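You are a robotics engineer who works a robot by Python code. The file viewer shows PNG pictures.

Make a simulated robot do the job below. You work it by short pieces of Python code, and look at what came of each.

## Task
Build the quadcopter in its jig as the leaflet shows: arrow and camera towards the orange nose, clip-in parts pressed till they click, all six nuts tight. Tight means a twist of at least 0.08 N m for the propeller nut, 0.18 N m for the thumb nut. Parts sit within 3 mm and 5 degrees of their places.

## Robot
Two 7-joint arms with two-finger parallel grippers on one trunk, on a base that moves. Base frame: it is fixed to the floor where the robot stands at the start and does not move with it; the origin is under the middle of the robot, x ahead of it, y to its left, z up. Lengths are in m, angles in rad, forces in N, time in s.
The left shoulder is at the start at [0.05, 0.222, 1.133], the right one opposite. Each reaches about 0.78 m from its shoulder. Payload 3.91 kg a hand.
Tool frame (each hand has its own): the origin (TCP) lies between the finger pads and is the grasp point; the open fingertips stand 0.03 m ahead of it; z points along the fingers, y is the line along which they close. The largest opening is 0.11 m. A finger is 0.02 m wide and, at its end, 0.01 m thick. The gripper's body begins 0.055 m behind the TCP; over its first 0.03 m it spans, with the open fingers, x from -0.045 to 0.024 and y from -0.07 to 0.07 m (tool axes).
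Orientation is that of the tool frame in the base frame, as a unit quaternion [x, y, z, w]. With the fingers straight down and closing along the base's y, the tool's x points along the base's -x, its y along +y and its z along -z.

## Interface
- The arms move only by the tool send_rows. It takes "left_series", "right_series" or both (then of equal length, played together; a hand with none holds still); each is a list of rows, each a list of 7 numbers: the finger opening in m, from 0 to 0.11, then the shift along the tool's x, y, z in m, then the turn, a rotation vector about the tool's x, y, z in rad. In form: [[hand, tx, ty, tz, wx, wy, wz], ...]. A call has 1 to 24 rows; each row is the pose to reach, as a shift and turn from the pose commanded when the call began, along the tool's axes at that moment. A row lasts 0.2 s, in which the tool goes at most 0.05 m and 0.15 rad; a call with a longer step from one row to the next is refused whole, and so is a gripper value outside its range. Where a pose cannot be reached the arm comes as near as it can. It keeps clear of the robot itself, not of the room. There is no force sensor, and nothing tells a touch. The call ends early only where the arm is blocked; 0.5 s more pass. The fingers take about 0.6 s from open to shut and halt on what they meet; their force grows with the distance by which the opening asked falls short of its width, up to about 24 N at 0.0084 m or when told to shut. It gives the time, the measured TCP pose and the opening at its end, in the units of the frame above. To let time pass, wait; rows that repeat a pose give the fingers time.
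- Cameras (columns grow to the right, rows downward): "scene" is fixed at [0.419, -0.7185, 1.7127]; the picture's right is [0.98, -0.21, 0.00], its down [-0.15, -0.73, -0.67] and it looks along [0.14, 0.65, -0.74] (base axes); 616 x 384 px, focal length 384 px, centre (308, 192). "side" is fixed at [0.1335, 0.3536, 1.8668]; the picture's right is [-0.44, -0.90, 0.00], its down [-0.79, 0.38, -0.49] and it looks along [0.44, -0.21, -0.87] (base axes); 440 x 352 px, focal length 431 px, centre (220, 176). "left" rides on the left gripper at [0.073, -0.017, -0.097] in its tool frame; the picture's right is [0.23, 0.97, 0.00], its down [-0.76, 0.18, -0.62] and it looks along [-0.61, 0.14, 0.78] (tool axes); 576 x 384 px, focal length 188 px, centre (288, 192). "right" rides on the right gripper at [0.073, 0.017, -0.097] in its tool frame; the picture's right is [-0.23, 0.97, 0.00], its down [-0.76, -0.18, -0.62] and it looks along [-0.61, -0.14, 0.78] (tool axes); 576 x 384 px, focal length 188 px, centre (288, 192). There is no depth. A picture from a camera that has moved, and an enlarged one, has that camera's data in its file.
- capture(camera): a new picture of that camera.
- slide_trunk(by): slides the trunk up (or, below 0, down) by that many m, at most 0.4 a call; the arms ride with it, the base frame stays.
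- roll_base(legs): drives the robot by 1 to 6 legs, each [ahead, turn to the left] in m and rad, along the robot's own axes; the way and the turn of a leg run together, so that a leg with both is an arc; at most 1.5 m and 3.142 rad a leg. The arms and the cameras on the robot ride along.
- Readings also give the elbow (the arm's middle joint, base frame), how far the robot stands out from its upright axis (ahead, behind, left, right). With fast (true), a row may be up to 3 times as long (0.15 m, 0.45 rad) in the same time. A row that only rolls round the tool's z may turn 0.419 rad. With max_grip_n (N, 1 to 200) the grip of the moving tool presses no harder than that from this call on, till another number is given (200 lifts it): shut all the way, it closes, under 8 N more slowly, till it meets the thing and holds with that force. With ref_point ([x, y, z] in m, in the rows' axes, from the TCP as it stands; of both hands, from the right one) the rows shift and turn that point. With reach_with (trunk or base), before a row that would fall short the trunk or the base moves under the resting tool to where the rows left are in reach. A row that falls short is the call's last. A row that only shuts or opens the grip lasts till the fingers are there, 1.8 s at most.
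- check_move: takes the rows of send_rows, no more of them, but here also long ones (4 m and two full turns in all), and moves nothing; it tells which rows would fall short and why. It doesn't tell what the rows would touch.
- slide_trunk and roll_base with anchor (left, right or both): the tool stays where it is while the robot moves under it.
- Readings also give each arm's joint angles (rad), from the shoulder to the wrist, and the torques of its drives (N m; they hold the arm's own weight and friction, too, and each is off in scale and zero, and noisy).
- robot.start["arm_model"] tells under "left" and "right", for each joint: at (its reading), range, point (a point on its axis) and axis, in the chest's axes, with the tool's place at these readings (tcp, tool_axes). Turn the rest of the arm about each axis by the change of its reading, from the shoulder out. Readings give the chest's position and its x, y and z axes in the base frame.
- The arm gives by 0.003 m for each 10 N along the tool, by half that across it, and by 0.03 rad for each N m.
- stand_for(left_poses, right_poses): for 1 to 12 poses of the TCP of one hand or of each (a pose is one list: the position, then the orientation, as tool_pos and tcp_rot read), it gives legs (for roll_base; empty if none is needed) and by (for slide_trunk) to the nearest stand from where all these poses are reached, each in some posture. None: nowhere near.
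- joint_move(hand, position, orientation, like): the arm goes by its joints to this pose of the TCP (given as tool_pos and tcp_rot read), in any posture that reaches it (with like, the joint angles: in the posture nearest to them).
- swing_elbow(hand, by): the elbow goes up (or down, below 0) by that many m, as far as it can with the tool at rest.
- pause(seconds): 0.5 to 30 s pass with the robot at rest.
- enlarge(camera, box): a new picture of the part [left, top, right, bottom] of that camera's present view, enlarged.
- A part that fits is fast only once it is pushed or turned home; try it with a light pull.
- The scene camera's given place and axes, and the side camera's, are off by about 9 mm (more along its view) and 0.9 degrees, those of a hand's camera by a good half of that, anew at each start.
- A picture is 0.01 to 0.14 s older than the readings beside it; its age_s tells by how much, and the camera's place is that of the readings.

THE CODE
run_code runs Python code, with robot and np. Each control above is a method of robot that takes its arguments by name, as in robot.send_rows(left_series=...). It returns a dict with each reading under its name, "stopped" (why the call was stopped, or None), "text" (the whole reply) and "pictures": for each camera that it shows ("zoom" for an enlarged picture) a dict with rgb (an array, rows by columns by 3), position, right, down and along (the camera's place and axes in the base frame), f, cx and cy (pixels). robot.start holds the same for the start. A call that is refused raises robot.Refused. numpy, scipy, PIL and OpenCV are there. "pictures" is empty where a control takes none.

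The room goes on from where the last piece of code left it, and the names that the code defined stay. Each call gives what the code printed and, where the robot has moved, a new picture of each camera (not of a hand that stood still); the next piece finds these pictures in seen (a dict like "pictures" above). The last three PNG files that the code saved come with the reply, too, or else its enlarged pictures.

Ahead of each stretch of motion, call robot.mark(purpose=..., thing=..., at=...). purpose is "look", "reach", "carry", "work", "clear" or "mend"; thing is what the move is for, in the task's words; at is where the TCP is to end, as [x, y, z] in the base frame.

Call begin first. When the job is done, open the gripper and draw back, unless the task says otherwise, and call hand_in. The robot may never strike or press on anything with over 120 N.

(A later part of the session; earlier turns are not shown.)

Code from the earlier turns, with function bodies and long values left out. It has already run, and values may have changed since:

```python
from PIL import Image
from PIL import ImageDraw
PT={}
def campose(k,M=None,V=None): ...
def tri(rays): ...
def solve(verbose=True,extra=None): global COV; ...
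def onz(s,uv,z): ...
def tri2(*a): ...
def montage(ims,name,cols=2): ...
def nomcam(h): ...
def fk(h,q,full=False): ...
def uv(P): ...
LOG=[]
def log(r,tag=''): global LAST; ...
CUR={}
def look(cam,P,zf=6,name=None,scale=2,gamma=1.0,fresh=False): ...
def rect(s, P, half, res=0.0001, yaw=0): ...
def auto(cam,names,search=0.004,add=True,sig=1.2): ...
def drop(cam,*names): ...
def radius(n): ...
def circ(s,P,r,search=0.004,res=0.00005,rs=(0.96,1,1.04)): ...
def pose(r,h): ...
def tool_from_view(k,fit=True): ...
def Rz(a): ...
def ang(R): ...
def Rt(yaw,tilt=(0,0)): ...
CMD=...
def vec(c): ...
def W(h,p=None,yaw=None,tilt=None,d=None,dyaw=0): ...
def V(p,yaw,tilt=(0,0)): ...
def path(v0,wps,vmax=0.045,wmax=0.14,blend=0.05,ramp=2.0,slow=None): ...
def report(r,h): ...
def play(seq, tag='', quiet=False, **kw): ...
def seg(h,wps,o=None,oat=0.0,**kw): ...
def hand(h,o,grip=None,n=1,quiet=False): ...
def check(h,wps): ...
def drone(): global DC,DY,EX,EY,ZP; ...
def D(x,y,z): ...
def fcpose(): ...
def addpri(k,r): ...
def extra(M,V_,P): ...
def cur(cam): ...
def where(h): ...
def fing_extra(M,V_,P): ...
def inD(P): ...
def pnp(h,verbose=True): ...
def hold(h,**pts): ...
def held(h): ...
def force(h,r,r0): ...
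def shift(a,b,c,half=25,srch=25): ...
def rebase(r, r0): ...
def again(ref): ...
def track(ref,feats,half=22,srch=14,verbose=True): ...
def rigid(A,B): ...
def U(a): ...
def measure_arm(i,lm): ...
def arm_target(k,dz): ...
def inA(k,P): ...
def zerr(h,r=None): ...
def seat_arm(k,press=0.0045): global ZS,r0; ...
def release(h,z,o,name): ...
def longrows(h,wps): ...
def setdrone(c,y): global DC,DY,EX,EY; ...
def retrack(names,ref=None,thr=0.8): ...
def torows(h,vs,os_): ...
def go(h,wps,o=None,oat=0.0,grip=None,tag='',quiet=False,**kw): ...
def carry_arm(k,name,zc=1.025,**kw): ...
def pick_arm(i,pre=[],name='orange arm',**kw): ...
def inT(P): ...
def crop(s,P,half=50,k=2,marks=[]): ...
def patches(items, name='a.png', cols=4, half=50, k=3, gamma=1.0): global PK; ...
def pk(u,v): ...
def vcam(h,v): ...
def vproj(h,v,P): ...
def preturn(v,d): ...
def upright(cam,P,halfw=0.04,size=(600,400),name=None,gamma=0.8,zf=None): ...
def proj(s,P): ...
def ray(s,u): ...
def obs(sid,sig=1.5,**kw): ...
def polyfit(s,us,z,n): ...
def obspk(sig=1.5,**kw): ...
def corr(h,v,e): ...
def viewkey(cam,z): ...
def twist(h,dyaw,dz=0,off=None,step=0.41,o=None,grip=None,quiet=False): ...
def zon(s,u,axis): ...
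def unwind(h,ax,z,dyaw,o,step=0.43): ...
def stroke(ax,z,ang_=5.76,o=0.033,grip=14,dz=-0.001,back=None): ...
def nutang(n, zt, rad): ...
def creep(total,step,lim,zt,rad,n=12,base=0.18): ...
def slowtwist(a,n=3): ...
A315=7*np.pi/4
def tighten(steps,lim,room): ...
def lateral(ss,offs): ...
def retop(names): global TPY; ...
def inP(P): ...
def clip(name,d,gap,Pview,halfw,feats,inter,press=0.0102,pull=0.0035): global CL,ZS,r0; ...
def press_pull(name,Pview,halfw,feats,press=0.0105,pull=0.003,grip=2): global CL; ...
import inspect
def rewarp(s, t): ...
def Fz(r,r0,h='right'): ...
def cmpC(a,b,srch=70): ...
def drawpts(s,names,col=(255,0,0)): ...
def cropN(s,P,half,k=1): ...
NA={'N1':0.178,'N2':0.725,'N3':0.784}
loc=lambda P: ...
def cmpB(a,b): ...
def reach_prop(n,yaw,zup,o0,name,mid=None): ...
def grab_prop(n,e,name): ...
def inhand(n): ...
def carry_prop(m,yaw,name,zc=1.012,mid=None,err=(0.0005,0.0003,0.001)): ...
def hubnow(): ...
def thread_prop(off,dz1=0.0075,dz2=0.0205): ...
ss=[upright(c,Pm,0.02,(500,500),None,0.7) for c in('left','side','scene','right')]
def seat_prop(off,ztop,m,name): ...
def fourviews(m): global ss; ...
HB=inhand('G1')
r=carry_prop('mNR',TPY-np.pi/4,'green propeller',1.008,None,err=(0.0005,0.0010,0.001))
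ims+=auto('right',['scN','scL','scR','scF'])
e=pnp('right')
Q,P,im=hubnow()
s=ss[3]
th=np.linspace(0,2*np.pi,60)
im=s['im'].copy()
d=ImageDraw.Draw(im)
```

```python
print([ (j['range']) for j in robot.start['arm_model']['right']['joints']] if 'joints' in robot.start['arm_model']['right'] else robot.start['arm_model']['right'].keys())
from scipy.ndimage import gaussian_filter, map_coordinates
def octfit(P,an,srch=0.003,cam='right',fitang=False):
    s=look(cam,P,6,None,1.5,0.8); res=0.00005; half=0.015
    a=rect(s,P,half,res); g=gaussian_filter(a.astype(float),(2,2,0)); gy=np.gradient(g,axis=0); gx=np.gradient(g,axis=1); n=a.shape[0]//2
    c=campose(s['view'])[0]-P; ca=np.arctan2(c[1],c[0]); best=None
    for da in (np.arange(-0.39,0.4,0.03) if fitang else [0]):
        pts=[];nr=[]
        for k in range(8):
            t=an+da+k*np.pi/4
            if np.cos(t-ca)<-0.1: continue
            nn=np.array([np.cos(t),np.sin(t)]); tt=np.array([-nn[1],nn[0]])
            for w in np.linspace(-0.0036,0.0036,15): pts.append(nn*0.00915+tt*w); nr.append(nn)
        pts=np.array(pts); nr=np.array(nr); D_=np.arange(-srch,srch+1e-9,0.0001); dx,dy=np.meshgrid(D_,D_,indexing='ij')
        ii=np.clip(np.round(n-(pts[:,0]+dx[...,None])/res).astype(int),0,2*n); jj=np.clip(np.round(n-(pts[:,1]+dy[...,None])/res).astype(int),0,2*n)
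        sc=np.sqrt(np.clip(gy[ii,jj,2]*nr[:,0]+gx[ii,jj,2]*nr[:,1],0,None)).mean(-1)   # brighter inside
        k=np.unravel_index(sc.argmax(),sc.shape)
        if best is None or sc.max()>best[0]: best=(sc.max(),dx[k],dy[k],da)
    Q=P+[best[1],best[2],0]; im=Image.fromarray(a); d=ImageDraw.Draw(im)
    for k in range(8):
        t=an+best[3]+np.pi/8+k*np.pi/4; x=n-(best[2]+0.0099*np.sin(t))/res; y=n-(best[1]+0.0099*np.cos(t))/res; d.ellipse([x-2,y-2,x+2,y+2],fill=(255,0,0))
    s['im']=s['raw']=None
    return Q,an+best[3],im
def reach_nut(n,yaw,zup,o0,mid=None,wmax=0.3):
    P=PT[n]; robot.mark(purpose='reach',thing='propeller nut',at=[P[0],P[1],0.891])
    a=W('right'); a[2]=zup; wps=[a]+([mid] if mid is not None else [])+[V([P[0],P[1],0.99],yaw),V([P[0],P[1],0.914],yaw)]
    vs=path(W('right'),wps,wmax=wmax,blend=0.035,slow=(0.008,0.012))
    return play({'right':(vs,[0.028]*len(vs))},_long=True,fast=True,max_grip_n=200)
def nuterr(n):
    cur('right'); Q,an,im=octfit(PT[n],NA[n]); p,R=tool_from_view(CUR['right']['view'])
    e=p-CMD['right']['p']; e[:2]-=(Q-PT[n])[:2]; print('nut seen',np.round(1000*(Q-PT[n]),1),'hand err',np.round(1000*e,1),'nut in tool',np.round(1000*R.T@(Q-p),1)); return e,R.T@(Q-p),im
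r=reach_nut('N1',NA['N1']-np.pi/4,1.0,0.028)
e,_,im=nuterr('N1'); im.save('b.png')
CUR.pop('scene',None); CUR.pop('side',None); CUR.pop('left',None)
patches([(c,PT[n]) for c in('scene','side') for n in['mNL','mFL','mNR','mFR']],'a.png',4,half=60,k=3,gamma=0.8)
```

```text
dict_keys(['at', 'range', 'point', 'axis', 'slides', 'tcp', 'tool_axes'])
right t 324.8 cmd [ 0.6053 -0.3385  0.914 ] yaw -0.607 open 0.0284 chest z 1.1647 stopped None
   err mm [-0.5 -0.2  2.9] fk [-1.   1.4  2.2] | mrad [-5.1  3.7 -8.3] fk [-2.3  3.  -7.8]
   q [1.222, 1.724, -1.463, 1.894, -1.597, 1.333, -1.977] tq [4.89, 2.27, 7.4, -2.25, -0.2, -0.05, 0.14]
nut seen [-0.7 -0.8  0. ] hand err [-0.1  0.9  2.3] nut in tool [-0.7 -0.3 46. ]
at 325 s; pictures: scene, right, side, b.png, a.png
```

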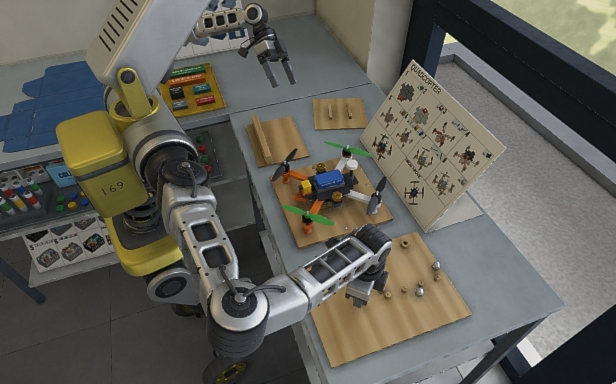

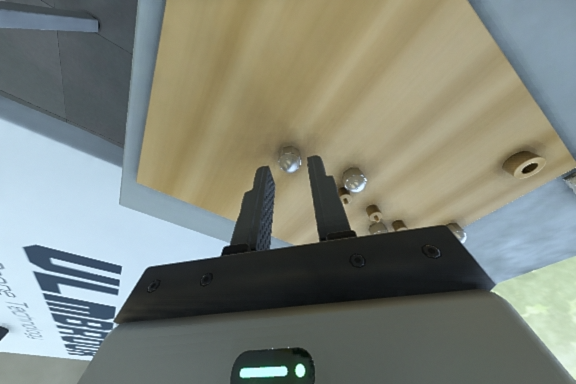

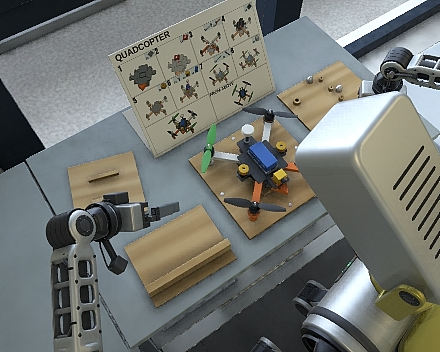

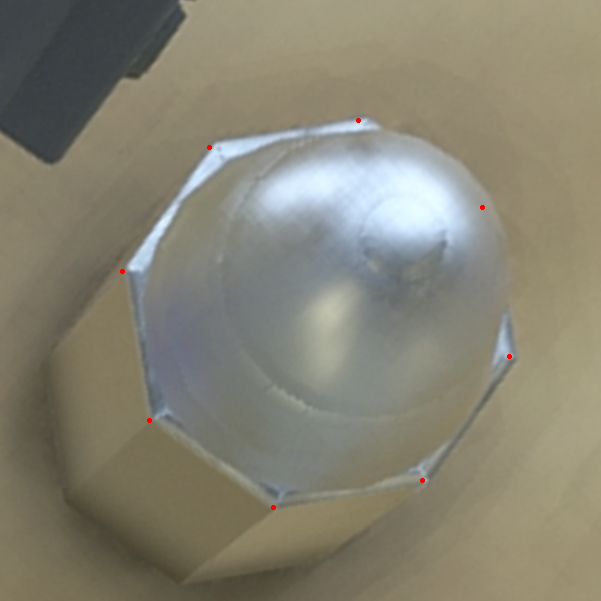

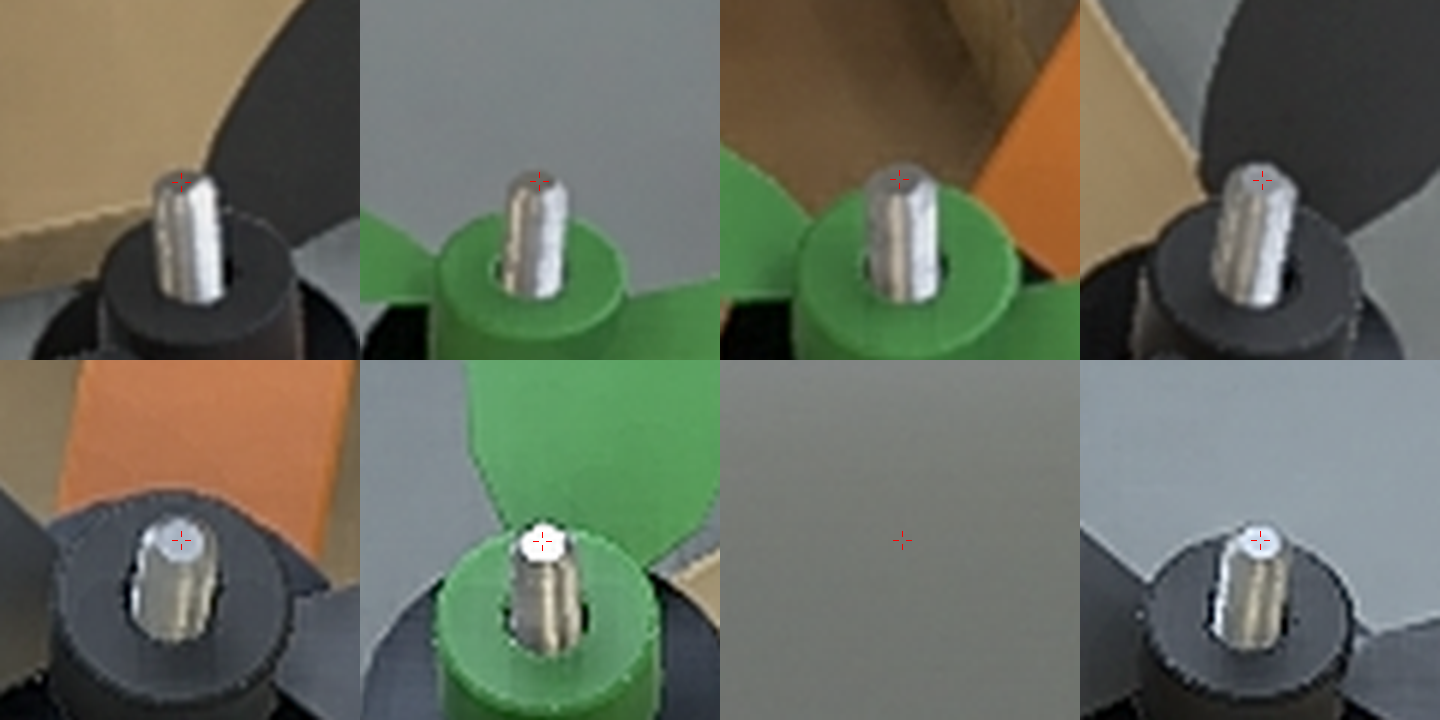

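```python
print(robot.start['arm_model']['right']['range'])
src=inspect.getsource(octfit).replace('0.00915','0.0090').replace('0.0099*','0.00974*'); exec(src)
def grab_nut(n,e):
    global NB
    P=PT[n]; b=W('right'); b[:3]=[P[0]-e[0],P[1]-e[1],0.8907-e[2]]
    go('right',[b],vmax=0.012,slow=(0.003,0.005),quiet=True); r=hand('right',0.0,grip=14)
    e2,NB,im=nuterr(n); NB[1]=0; return r,im
def carry_nut(m,yaw,zc=1.012,mid=None,err=(0.0005,0.0003,0.001)):
    P=PT[m]; t=np.array([P[0],P[1],P[2]+0.003+0.0126])-Rt(yaw)@NB-np.array(err)
    robot.mark(purpose='carry',thing='propeller nut',at=[t[0],t[1],t[2]-0.01])
    a=W('right'); a[2]=zc-0.03; c=V([t[0],t[1],zc],yaw)
    return go('right',[a]+([mid] if mid is not None else [])+[c,V(t,yaw)],wmax=0.3,blend=0.035,slow=(0.006,0.008))
r,im=grab_nut('N1',np.array([-0.00025,0.0011,0.0018])); im.save('b.png')
assert 0.016<r['right_opening']<0.0195
r=carry_nut('mNL',1.49,1.015,V([0.545,-0.18,1.015],0.2),err=(0.0008,0.0008,0.001)); r0=r
ims=auto('right',['scN','scL','scR','scF']); montage(ims,'c.png',6) if ims else None
fourviews('mNL')
```

```text
[[-1.15192, 2.96706], [-0.40143, 2.56563], [-2.56563, 2.56563], [0.03491, 2.51327], [-2.86234, 2.86234], [-2.00713, 2.00713], [-3.00197, 3.00197]]
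right t 326.7 cmd [ 0.6055 -0.3396  0.8889] yaw -0.607 open 0.0181 chest z 1.1647 stopped None
   err mm [-1.   0.5  0.9] fk [-2.   0.1  1.7] | mrad [-3.2  3.1 -8.3] fk [-3.5  3.3 -7.9]
   q [1.178, 1.705, -1.506, 1.871, -1.62, 1.25, -1.977] tq [5.07, 2.81, 7.46, -1.91, -0.16, 0.0, 0.16]
nut seen [-0.8 -2.1  0. ] hand err [-0.1  1.8  1.9] nut in tool [-0.3 -0.6 20.5]
right t 330.2 cmd [0.4953 0.0845 0.9828] yaw 1.490 open 0.0181 chest z 1.1647 stopped None
   err mm [ 0.2 -0.4  0.9] fk [-0.1  0.5  1.3] | mrad [-4.3 -1.2 -2.7] fk [-5.4 -0.1 -2.1]
   q [1.447, 0.473, -1.407, 2.004, -1.625, 1.719, -2.738] tq [11.7, -1.08, 7.52, -1.84, -0.21, -0.01, 0.15]
at 330 s; pictures: scene, right, side, b.png, c.png, a.png
```

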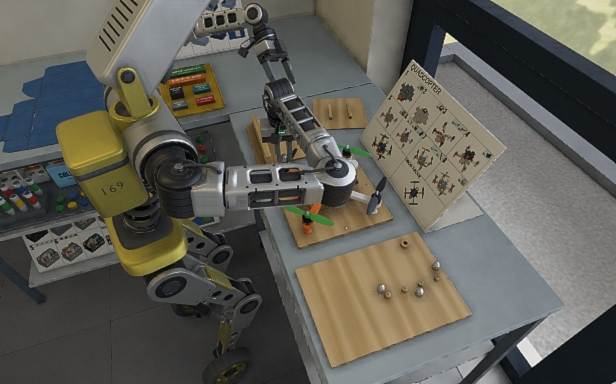

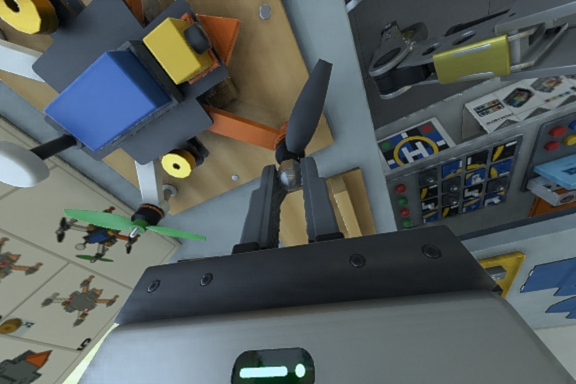

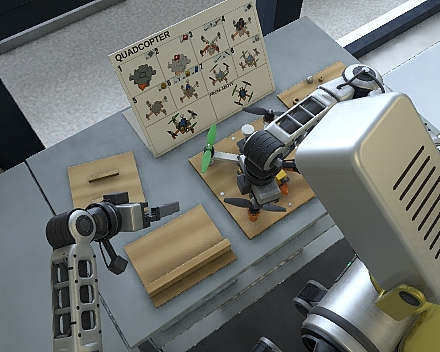

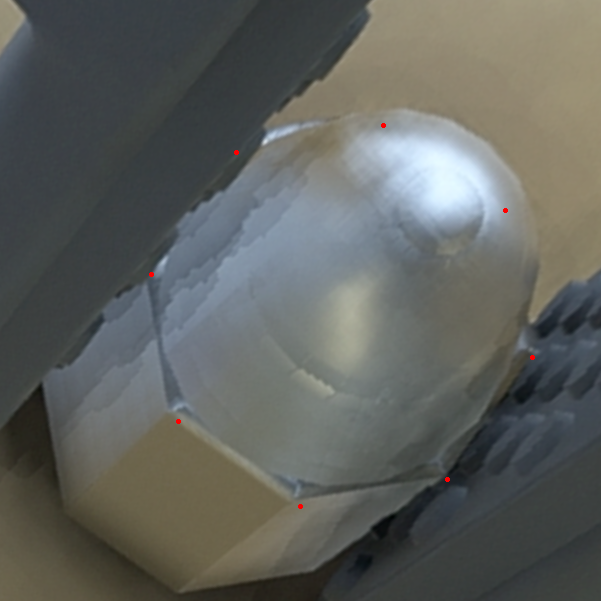

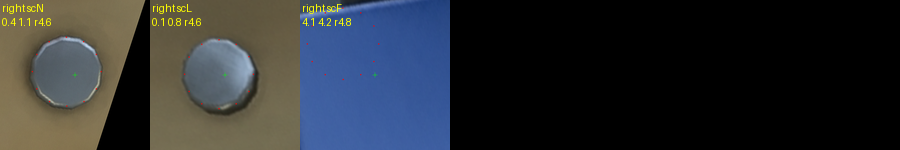

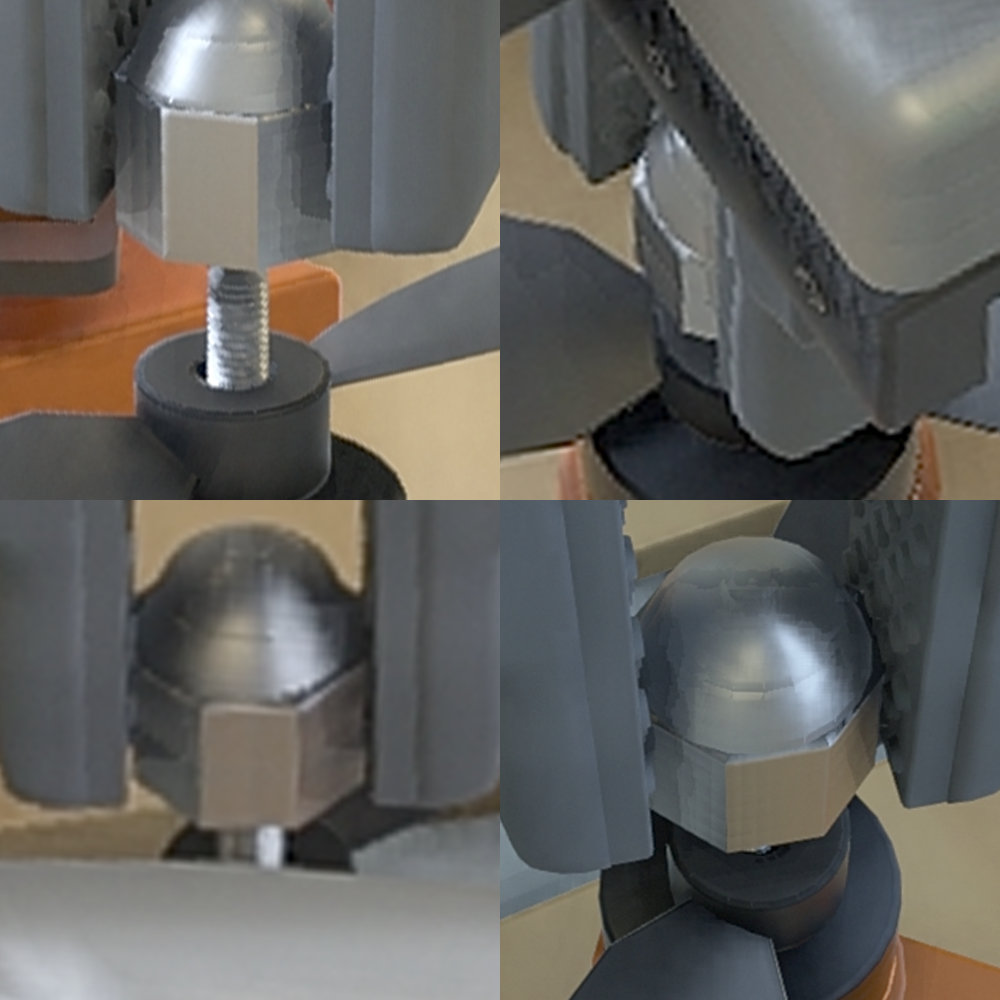

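```python
drop('right','scF'); e=pnp('right'); NB[0]=-0.00045
def nutpred(m):
    p,R=tool_from_view(CUR['right']['view']); Q=p+R@NB; print('nut by hand pose: off mm',np.round(1000*(Q-PT[m]),2)); return Q
Q=nutpred('mNL')
def nutlat(s,u1,u2,ushaft,yaw,P):
    # u1,u2: columns of the two upright edges of the flat that faces the camera most; returns lateral offset in mm
    c=campose(s['view'])[0]-P; ca=np.arctan2(c[1],c[0]); k=np.round((ca-yaw)/(np.pi/4)); t=yaw+k*np.pi/4
    us=[proj(s,P+0.00974*np.array([np.cos(t+q),np.sin(t+q),0]))[0][0] for q in(-np.pi/8,np.pi/8)]; u0=proj(s,P)[0][0]
    return ((u1+u2)/2-ushaft-(np.mean(us)-u0))/12.5,np.round(np.array(us)-u0,1)
Pn=PT['mNL']+[0,0,0.008]; yw=CMD['right']['yaw']+e[5]
print('left',nutlat(ss[0],163,259,238,yw,Pn),'scene',nutlat(ss[2],201,297,250,yw,Pn))
for s in ss: print(s['cam'],np.round((campose(s['view'])[1]@s['Rv'])[:2,0],2))
print('side: left silhouette 135, predicted', min(proj(ss[1],Q+0.00974*np.array([np.cos(t),np.sin(t),0]))[0][0] for t in yw+np.pi/8+np.arange(8)*np.pi/4))
ss[0]['im'].save('a.png')
```

```text
pnp {'scN': 0.1, 'scL': 0.2}
right true [0.4959 0.0849 0.984 ] true-cmd mm/mrad [ 0.6  0.4  1.3 -3.8 -1.9 -2.3]
nut by hand pose: off mm [-0.12 -0.31 15.88]
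left (np.float64(0.16572184420768735), array([-75.4,  17.3])) scene (np.float64(-0.21813683985662238), array([-45.3,  48.7]))
left [-0.99 -0.17]
side [-0.59 -0.81]
scene [ 1.  -0.1]
right [ 0.96 -0.29]
side: left silhouette 135, predicted 131.8123713707826
at 330 s; pictures: a.png
```

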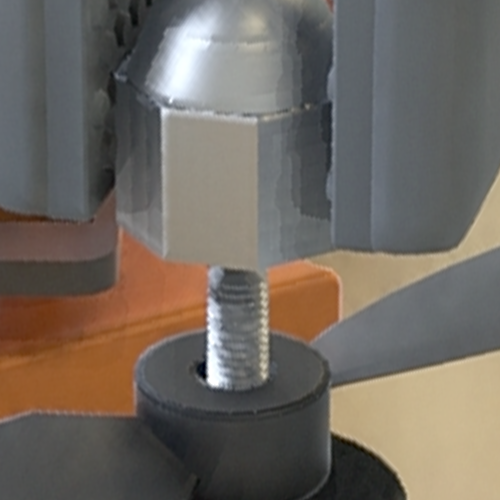

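```python
ZH=CMD['right']['p'][2]; ZSEAT=ZH-0.0133
a=W('right',d=[0.00015,0.00045,-0.0012]); b=a.copy(); b[2]=ZH-0.0065
r=go('right',[a,b],vmax=0.003,blend=0.0008); F=force('right',r,r0)
if zerr('right')<0.0028 and F[2]>-3:
    b[2]=ZH-0.0112; r=go('right',[b],vmax=0.003); F=force('right',r,r0)
CUR.pop('left',None); sN0=upright('left',PT['mNL']+[0,0,-0.004],0.02,(700,700),'a.png',0.7)
```

```text
right t 331.3 cmd [0.4954 0.085  0.9763] yaw 1.490 open 0.0181 chest z 1.1647 stopped None
   err mm [-0.7  0.3  0.9] fk [0.6 0.5 0.6] | mrad [-4.3 -1.2 -5.5] fk [-7.2 -0.1 -5. ]
   q [1.435, 0.473, -1.419, 2.0, -1.642, 1.709, -2.74] tq [11.55, -1.42, 7.33, -1.76, -0.22, 0.0, 0.14]
   push by hand N [-0.1  0.  -0.5] dtq [-0.15 -0.34 -0.19  0.08 -0.01  0.01 -0.01]
right t 332.2 cmd [0.4954 0.085  0.9716] yaw 1.490 open 0.0181 chest z 1.1647 stopped None
   err mm [0.5 0.7 2. ] fk [0.5 1.4 2.6] | mrad [-5.7  0.2 -2.7] fk [-3.9  1.3 -3.5]
   q [1.429, 0.473, -1.422, 1.998, -1.649, 1.702, -2.744] tq [11.64, 0.26, 7.29, -2.06, -0.47, 0.27, 0.17]
   push by hand N [ 1.8 -1.1 -0.7] dtq [-0.06  1.34 -0.23 -0.22 -0.26  0.28  0.02]
shot 780 left a.png
at 332 s; pictures: scene, right, side, a.png
```

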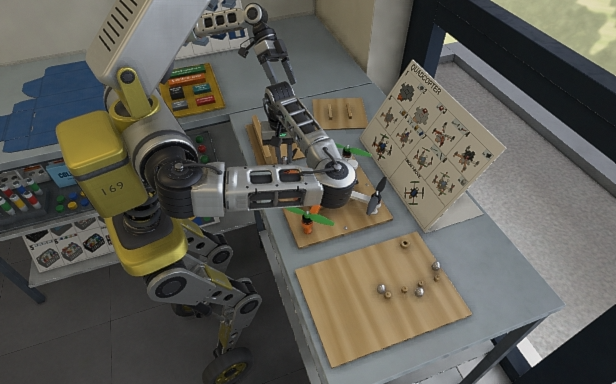

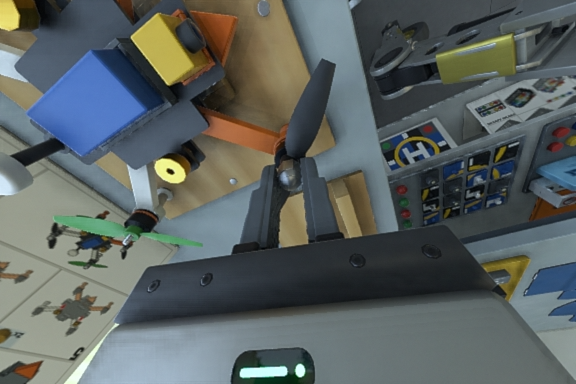

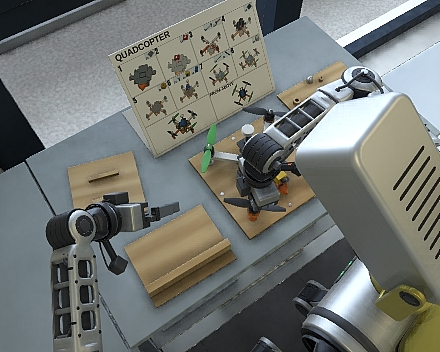

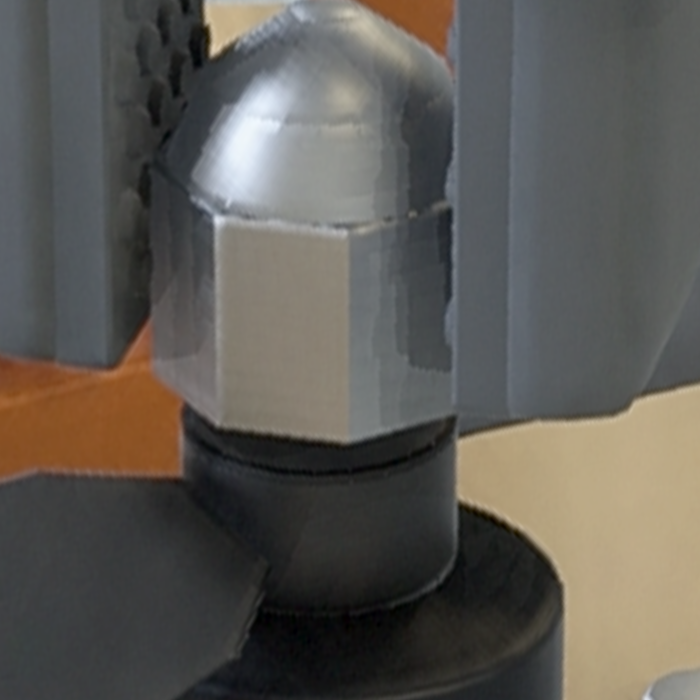

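```python
robot.mark(purpose='work',thing='propeller nut',at=[*PT['mNL'][:2],ZSEAT])
AX=CMD['right']['p']+Rt(CMD['right']['yaw'])@np.r_[NB[:2],0]
r=twist('right',-A315,-0.0016,off=NB); force('right',r,r0)
CUR.pop('left',None); sN1=upright('left',PT['mNL']+[0,0,-0.004],0.02,(700,700),None,0.7)
montage([sN0['im'],sN1['im']],'a.png',2)
```

```text
right t 335.5 cmd [0.4958 0.0851 0.97  ] yaw -4.008 open 0.0181 chest z 1.1656 stopped None
   err mm [-0.2 -0.1  3.3] fk [ 0.7 -0.   2.7] | mrad [ 1.8 -0.8 -7.4] fk [ 1.4 -0.8 -6.6]
   q [1.372, 0.471, -1.37, 2.004, -1.688, 1.742, 2.751] tq [10.14, -0.47, 5.87, -1.96, -0.55, 0.37, 0.2]
   push by hand N [ 1.9 -1.3 -5.5] dtq [-1.56  0.61 -1.65 -0.12 -0.34  0.38  0.05]
at 336 s; pictures: scene, right, side, a.png
```

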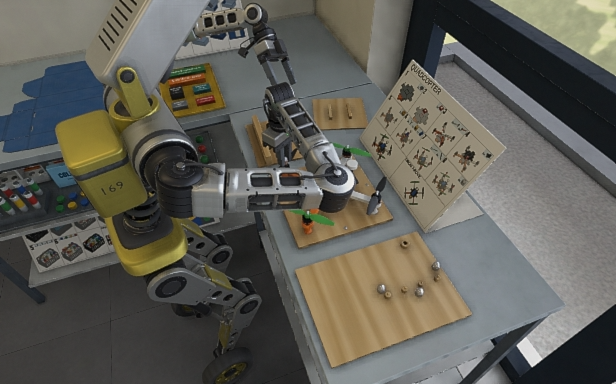

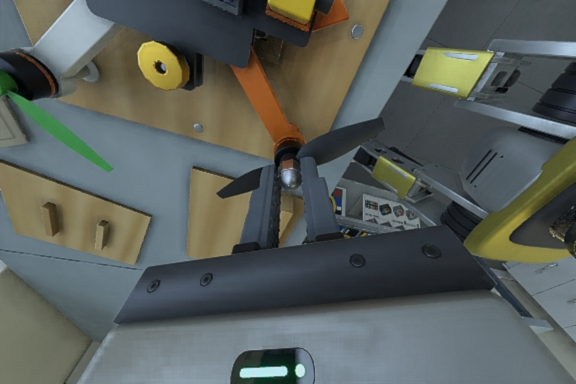

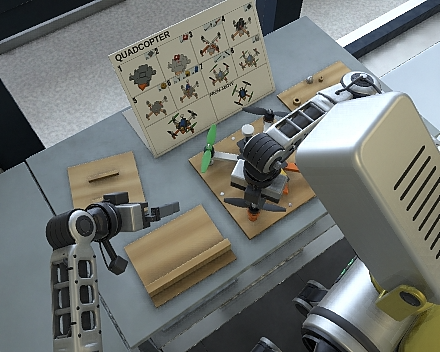

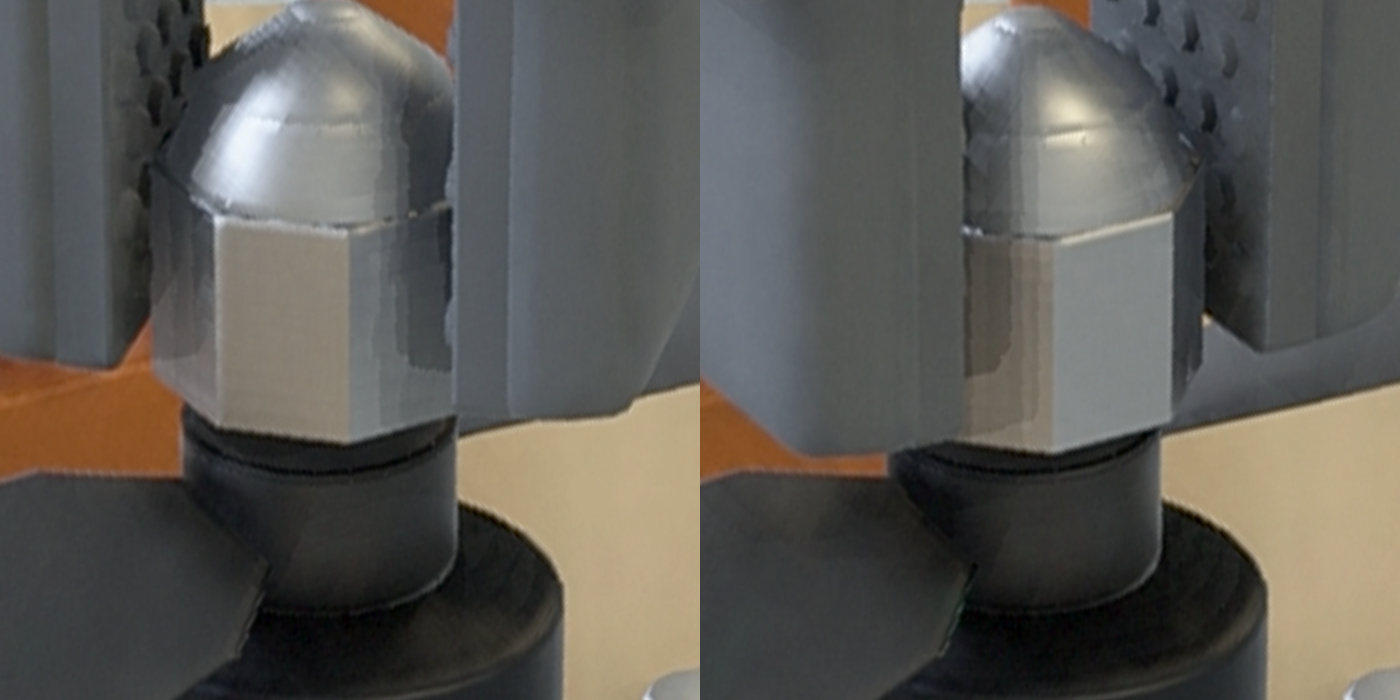

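```python
AX=PT['mNL']-np.array([0.0003,0.0003,0])
for i in range(2): r=stroke(AX,0.9712,A315,o=0.027,grip=14,dz=-0.0007)
print(r['right_opening'])
CUR.pop('left',None); sN2=upright('left',PT['mNL']+[0,0,-0.004],0.02,(700,700),None,0.7)
montage([sN1['im'],sN2['im']],'a.png',2)
```

```text
regrip open 0.0181 q7 -2.749 tq7 0.18
right t 343.8 cmd [0.4958 0.0853 0.9705] yaw -4.008 open 0.018 chest z 1.1655 stopped None
   err mm [0.3 0.2 0. ] fk [1.  0.9 0.6] | mrad [ 0.8  1.8 -7.4] fk [ 0.2  2.  -6.3]
   q [1.37, 0.471, -1.372, 2.0, -1.689, 1.74, 2.747] tq [11.85, -1.29, 7.2, -1.76, -0.22, 0.17, 0.2]
   push by hand N [ 0.2 -0.8 -0.1] dtq [ 0.15 -0.21 -0.32  0.08 -0.01  0.18  0.05]
regrip open 0.0182 q7 -2.749 tq7 0.15
right t 351.6 cmd [0.4958 0.0853 0.9705] yaw -4.008 open 0.0182 chest z 1.1658 stopped None
   err mm [0.8 0.6 1.9] fk [0.4 1.3 0.3] | mrad [-2.8  3.5 -5.6] fk [-3.8  6.6 -5.7]
   q [1.368, 0.468, -1.372, 1.995, -1.686, 1.742, 2.745] tq [11.85, -0.41, 7.6, -1.88, -0.66, 0.52, 0.18]
   push by hand N [ 2.7 -1.8  0.3] dtq [ 0.15  0.67  0.08 -0.04 -0.45  0.53  0.03]
0.0182
at 352 s; pictures: scene, side, a.png
```

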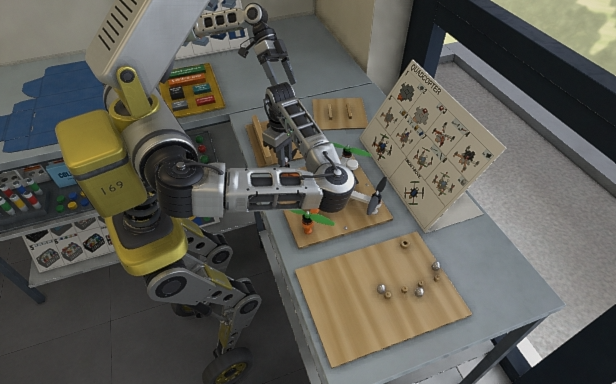

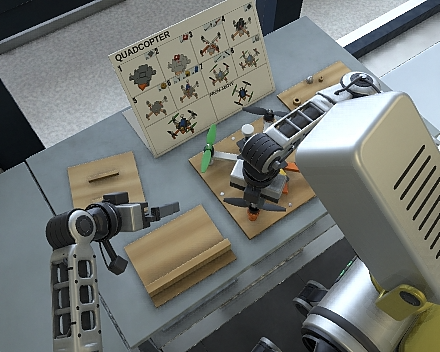

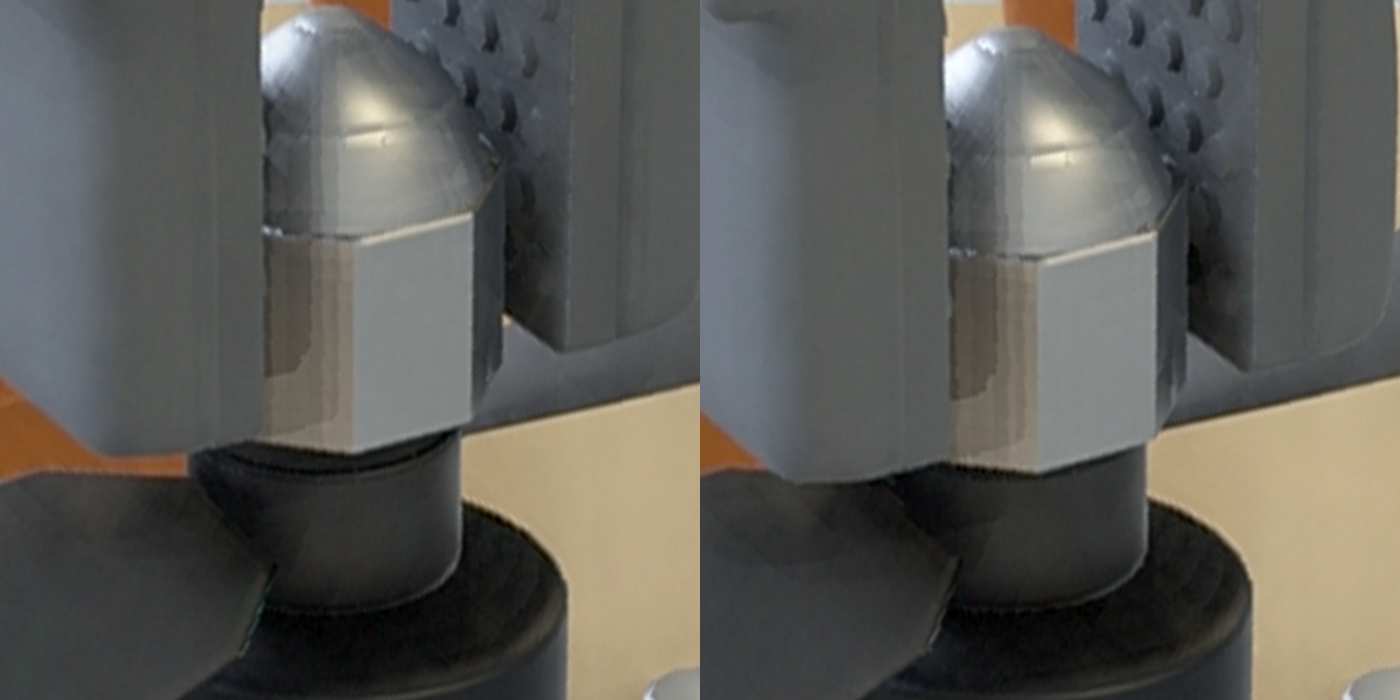

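```python
unwind('right',AX,0.9708,A315,0.027); r1=hand('right',0.0,grip=16,quiet=True); print('open',r1['right_opening'],'tq7',r1['right_joint torques'][6])
done=tighten([1.6,0.7,0.6,0.6,0.5,0.5,0.5,0.5],0.13,5.55)
CUR.pop('left',None); sN3=upright('left',PT['mNL']+[0,0,-0.004],0.02,(700,700),None,0.7)
montage([sN2['im'],sN3['im']],'a.png',2)
```

```text
open 0.0179 tq7 0.19
q7 -1.143 tq7 0.23 open 0.0179
q7 -0.445 tq7 0.21 open 0.0179
q7 0.157 tq7 0.20 open 0.0179
q7 0.756 tq7 0.17 open 0.0179
q7 1.255 tq7 0.16 open 0.0179
q7 1.752 tq7 0.12 open 0.0179
q7 2.248 tq7 0.20 open 0.0179
q7 2.747 tq7 0.18 open 0.0179
turned 5.5
at 368 s; pictures: scene, side, a.png
```

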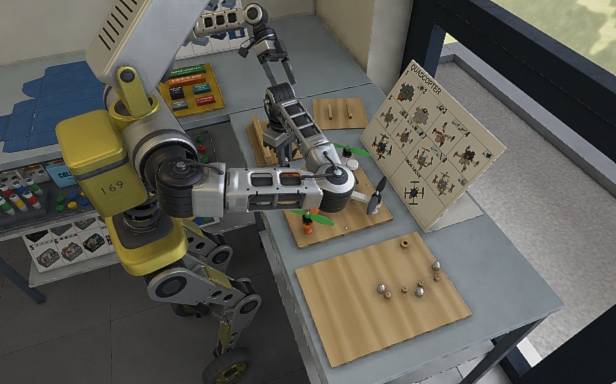

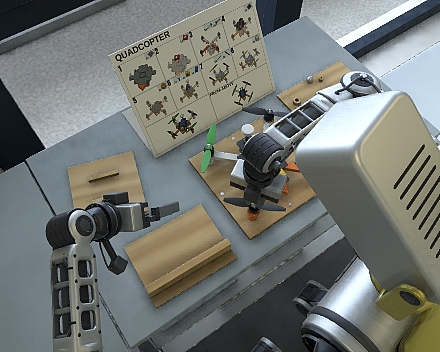

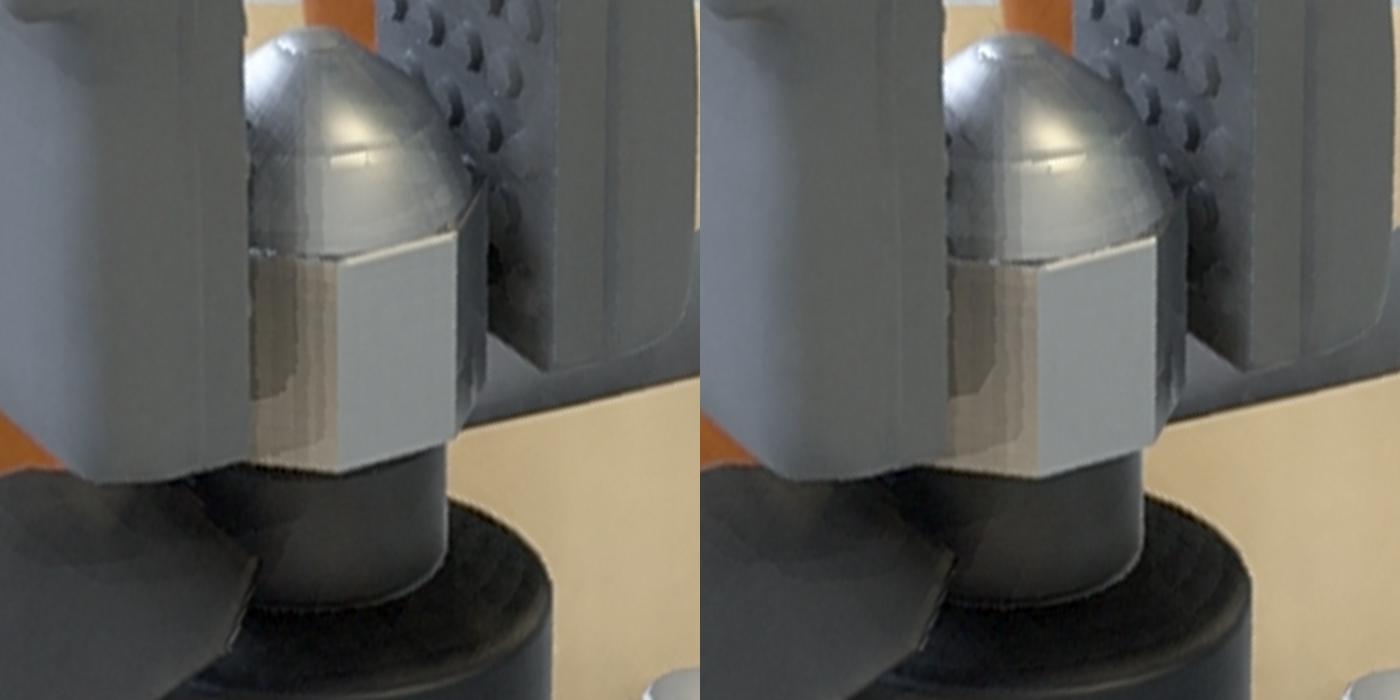

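```python
unwind('right',AX,0.9706,A315,0.027); r1=hand('right',0.0,grip=16,quiet=True); print('open',r1['right_opening'],'tq7',r1['right_joint torques'][6])
done=tighten([0.6,0.6,0.6,0.6,0.5,0.4,0.4,0.4,0.4,0.5,0.5],0.13,5.55)
CUR.pop('left',None); sN4=upright('left',PT['mNL']+[0,0,-0.004],0.02,(700,700),None,0.7)
montage([sN3['im'],sN4['im']],'a.png',2)
```

```text
open 0.0177 tq7 0.16
q7 -2.140 tq7 0.21 open 0.0177
q7 -1.541 tq7 0.17 open 0.0177
q7 -0.941 tq7 0.21 open 0.0177
q7 -0.344 tq7 0.20 open 0.0177
q7 0.154 tq7 0.24 open 0.0177
q7 0.553 tq7 0.28 open 0.0185
q7 0.956 tq7 0.23 open 0.0189
q7 1.353 tq7 0.30 open 0.0188
turned 4.1
at 383 s; pictures: scene, right, side, a.png
```

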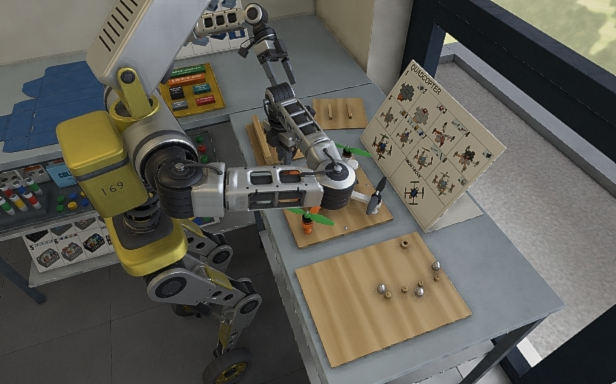

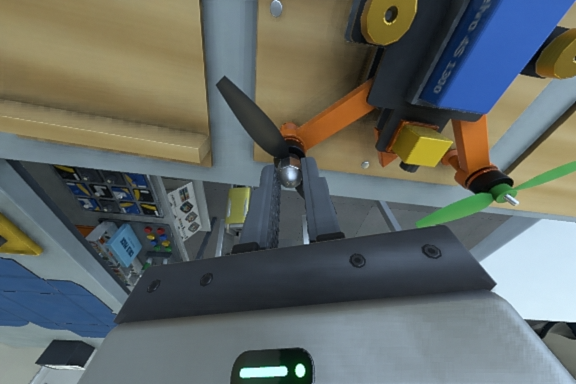

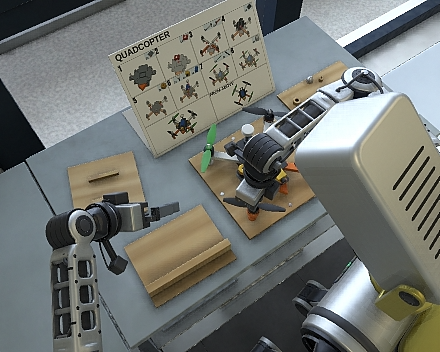

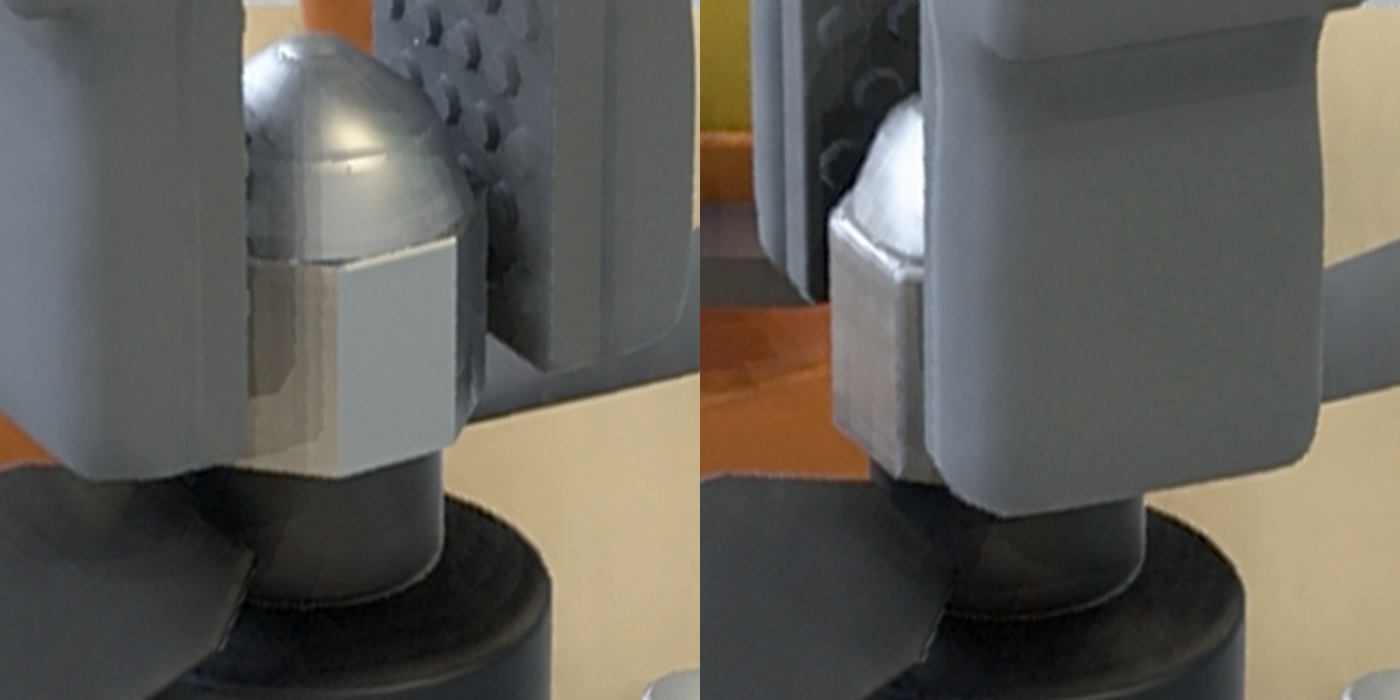

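```python
def tq(n=12):
    v=[robot.capture(camera='right')['right_joint torques'][6] for i in range(n)]; print('tq7',np.round(np.mean(v),3),'+-',np.round(np.std(v)/np.sqrt(n),3),v); return np.mean(v)
tq()
free=[e['right_joint torques'][6] for e in LOG if 'cmd' in e and e['time_s']>262 and e['time_s']<331]; print('free baseline',np.mean(free),np.std(free),len(free))
im=nutang(8,0.0205,0.0097); im.resize((600,600)).save('a.png')
```

```text
Traceback (most recent call last):
  File "code165", line 4, in <module>
    tq()
    ~~^^
  File "code165", line 3, in tq
    v=[robot.capture(camera='right')['right_joint torques'][6] for i in range(n)]; print('tq7',np.round(np.mean(v),3),'+-',np.round(np.std(v)/np.sqrt(n),3),v); return np.mean(v)
       ~~~~~~~~~~~~~~~~~~~~~~~~~~~~~^^^^^^^^^^^^^^^^^^^^^^^
KeyError: 'right_joint torques'
at 383 s; pictures: none, as the robot has not moved
```

```python
print(robot.capture(camera='right').keys())
free=[e['right_joint torques'][6] for e in LOG if 'cmd' in e and e['time_s']>262 and e['time_s']<331]; print('free baseline',np.mean(free),np.std(free),len(free))
im=nutang(8,0.0205,0.0097); im.resize((600,600)).save('a.png')
```

```text
dict_keys(['stopped', 'text', 'taken', 'pictures'])
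free baseline 0.15348837209302327 0.03161422412644917 43
at 383 s; pictures: a.png
```

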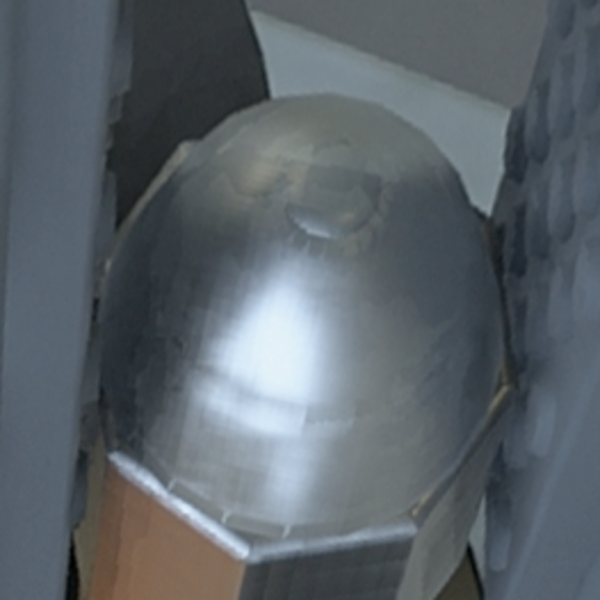

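```python
def slowtwist(a,n=3,grip=None):
    v=W('right'); vs=[v+np.r_[0,0,0,0,0,-a*(i+1)/n] for i in range(n)]
    r=play({'right':(vs,[CMD['right']['o']]*n)},'slow',True,**({'max_grip_n':grip} if grip else {}))
    print('q7 %.3f tq7 %.2f open %.4f'%(r['right_joint angles'][6],r['right_joint torques'][6],r['right_opening'])); return r
r=slowtwist(0.25,3,grip=200)
im2=nutang(8,0.0205,0.0097)
CUR.pop('left',None); sN5=upright('left',PT['mNL']+[0,0,-0.004],0.02,(600,600),None,0.7)
montage([im2.resize((600,600)),sN5['im']],'a.png',2)
```

```text
q7 1.602 tq7 0.30 open 0.0191
at 384 s; pictures: scene, right, side, a.png
```

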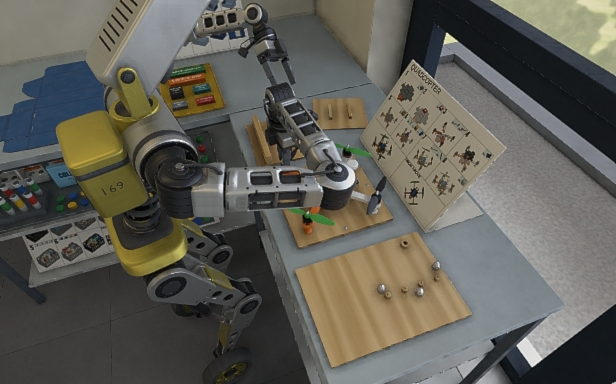

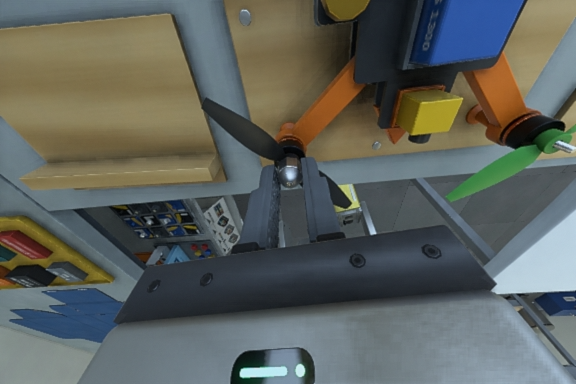

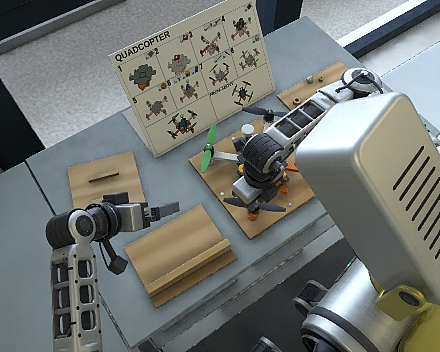

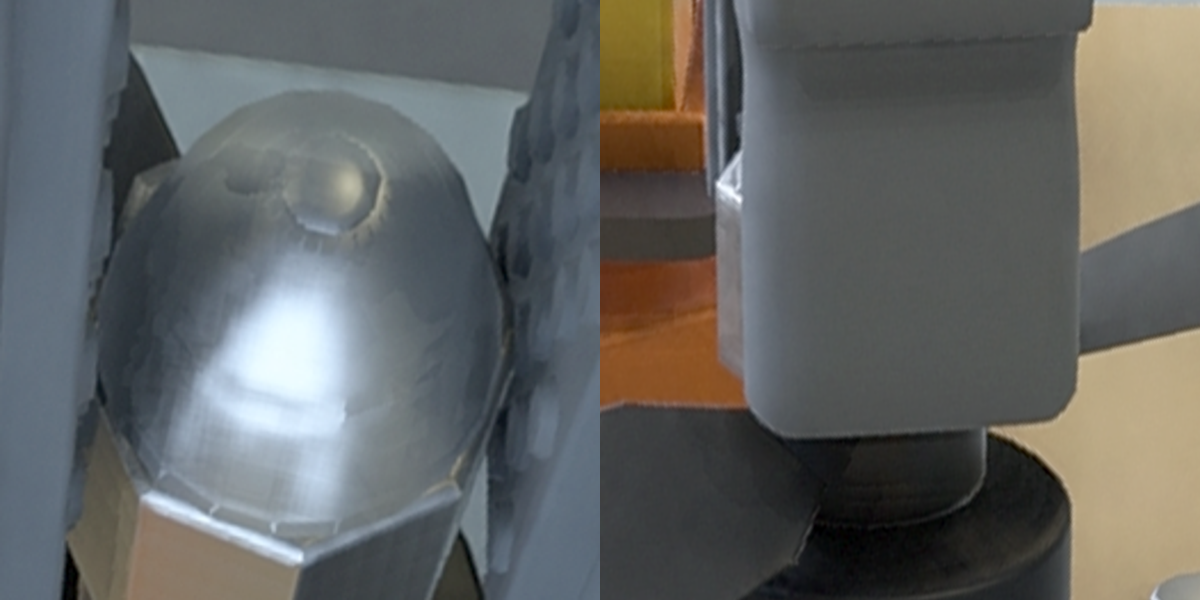

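```python
robot.mark(purpose='clear',thing='propeller nut',at=[AX[0],AX[1],1.02])
hand('right',0.028,grip=200,quiet=True)
r=reach_nut('N2',NA['N2']-np.pi/2,1.018,0.028,V([0.61,-0.17,1.018],-1.5))
e,_,im=nuterr('N2'); im.save('b.png')
CUR.pop('scene',None); CUR.pop('side',None); CUR.pop('left',None)
patches([(c,PT[n]) for c in('scene','side') for n in['mNL','mFL','mNR','mFR']],'a.png',4,half=60,k=3,gamma=0.8)
upright('left',PT['mNL']+[0,0,-0.004],0.03,(700,700),'c.png',0.7)
```

```text
right t 388.3 cmd [ 0.6656 -0.3144  0.914 ] yaw -0.846 open 0.028 chest z 1.168 stopped None
   err mm [ 0.  -0.3  1.1] fk [-0.3 -0.4  1. ] | mrad [ 0.8  1.8 -1. ] fk [0.6 4.4 0.6]
   q [1.204, 1.508, -1.389, 1.669, -1.609, 1.393, -1.761] tq [7.48, 3.04, 7.92, -1.82, -0.17, 0.05, 0.2]
nut seen [-0.1 -0.5  0. ] hand err [ 0.3 -0.8  0.5] nut in tool [ 0.8  0.4 44.2]
shot 814 left c.png
at 388 s; pictures: scene, right, side, b.png, a.png, c.png
```

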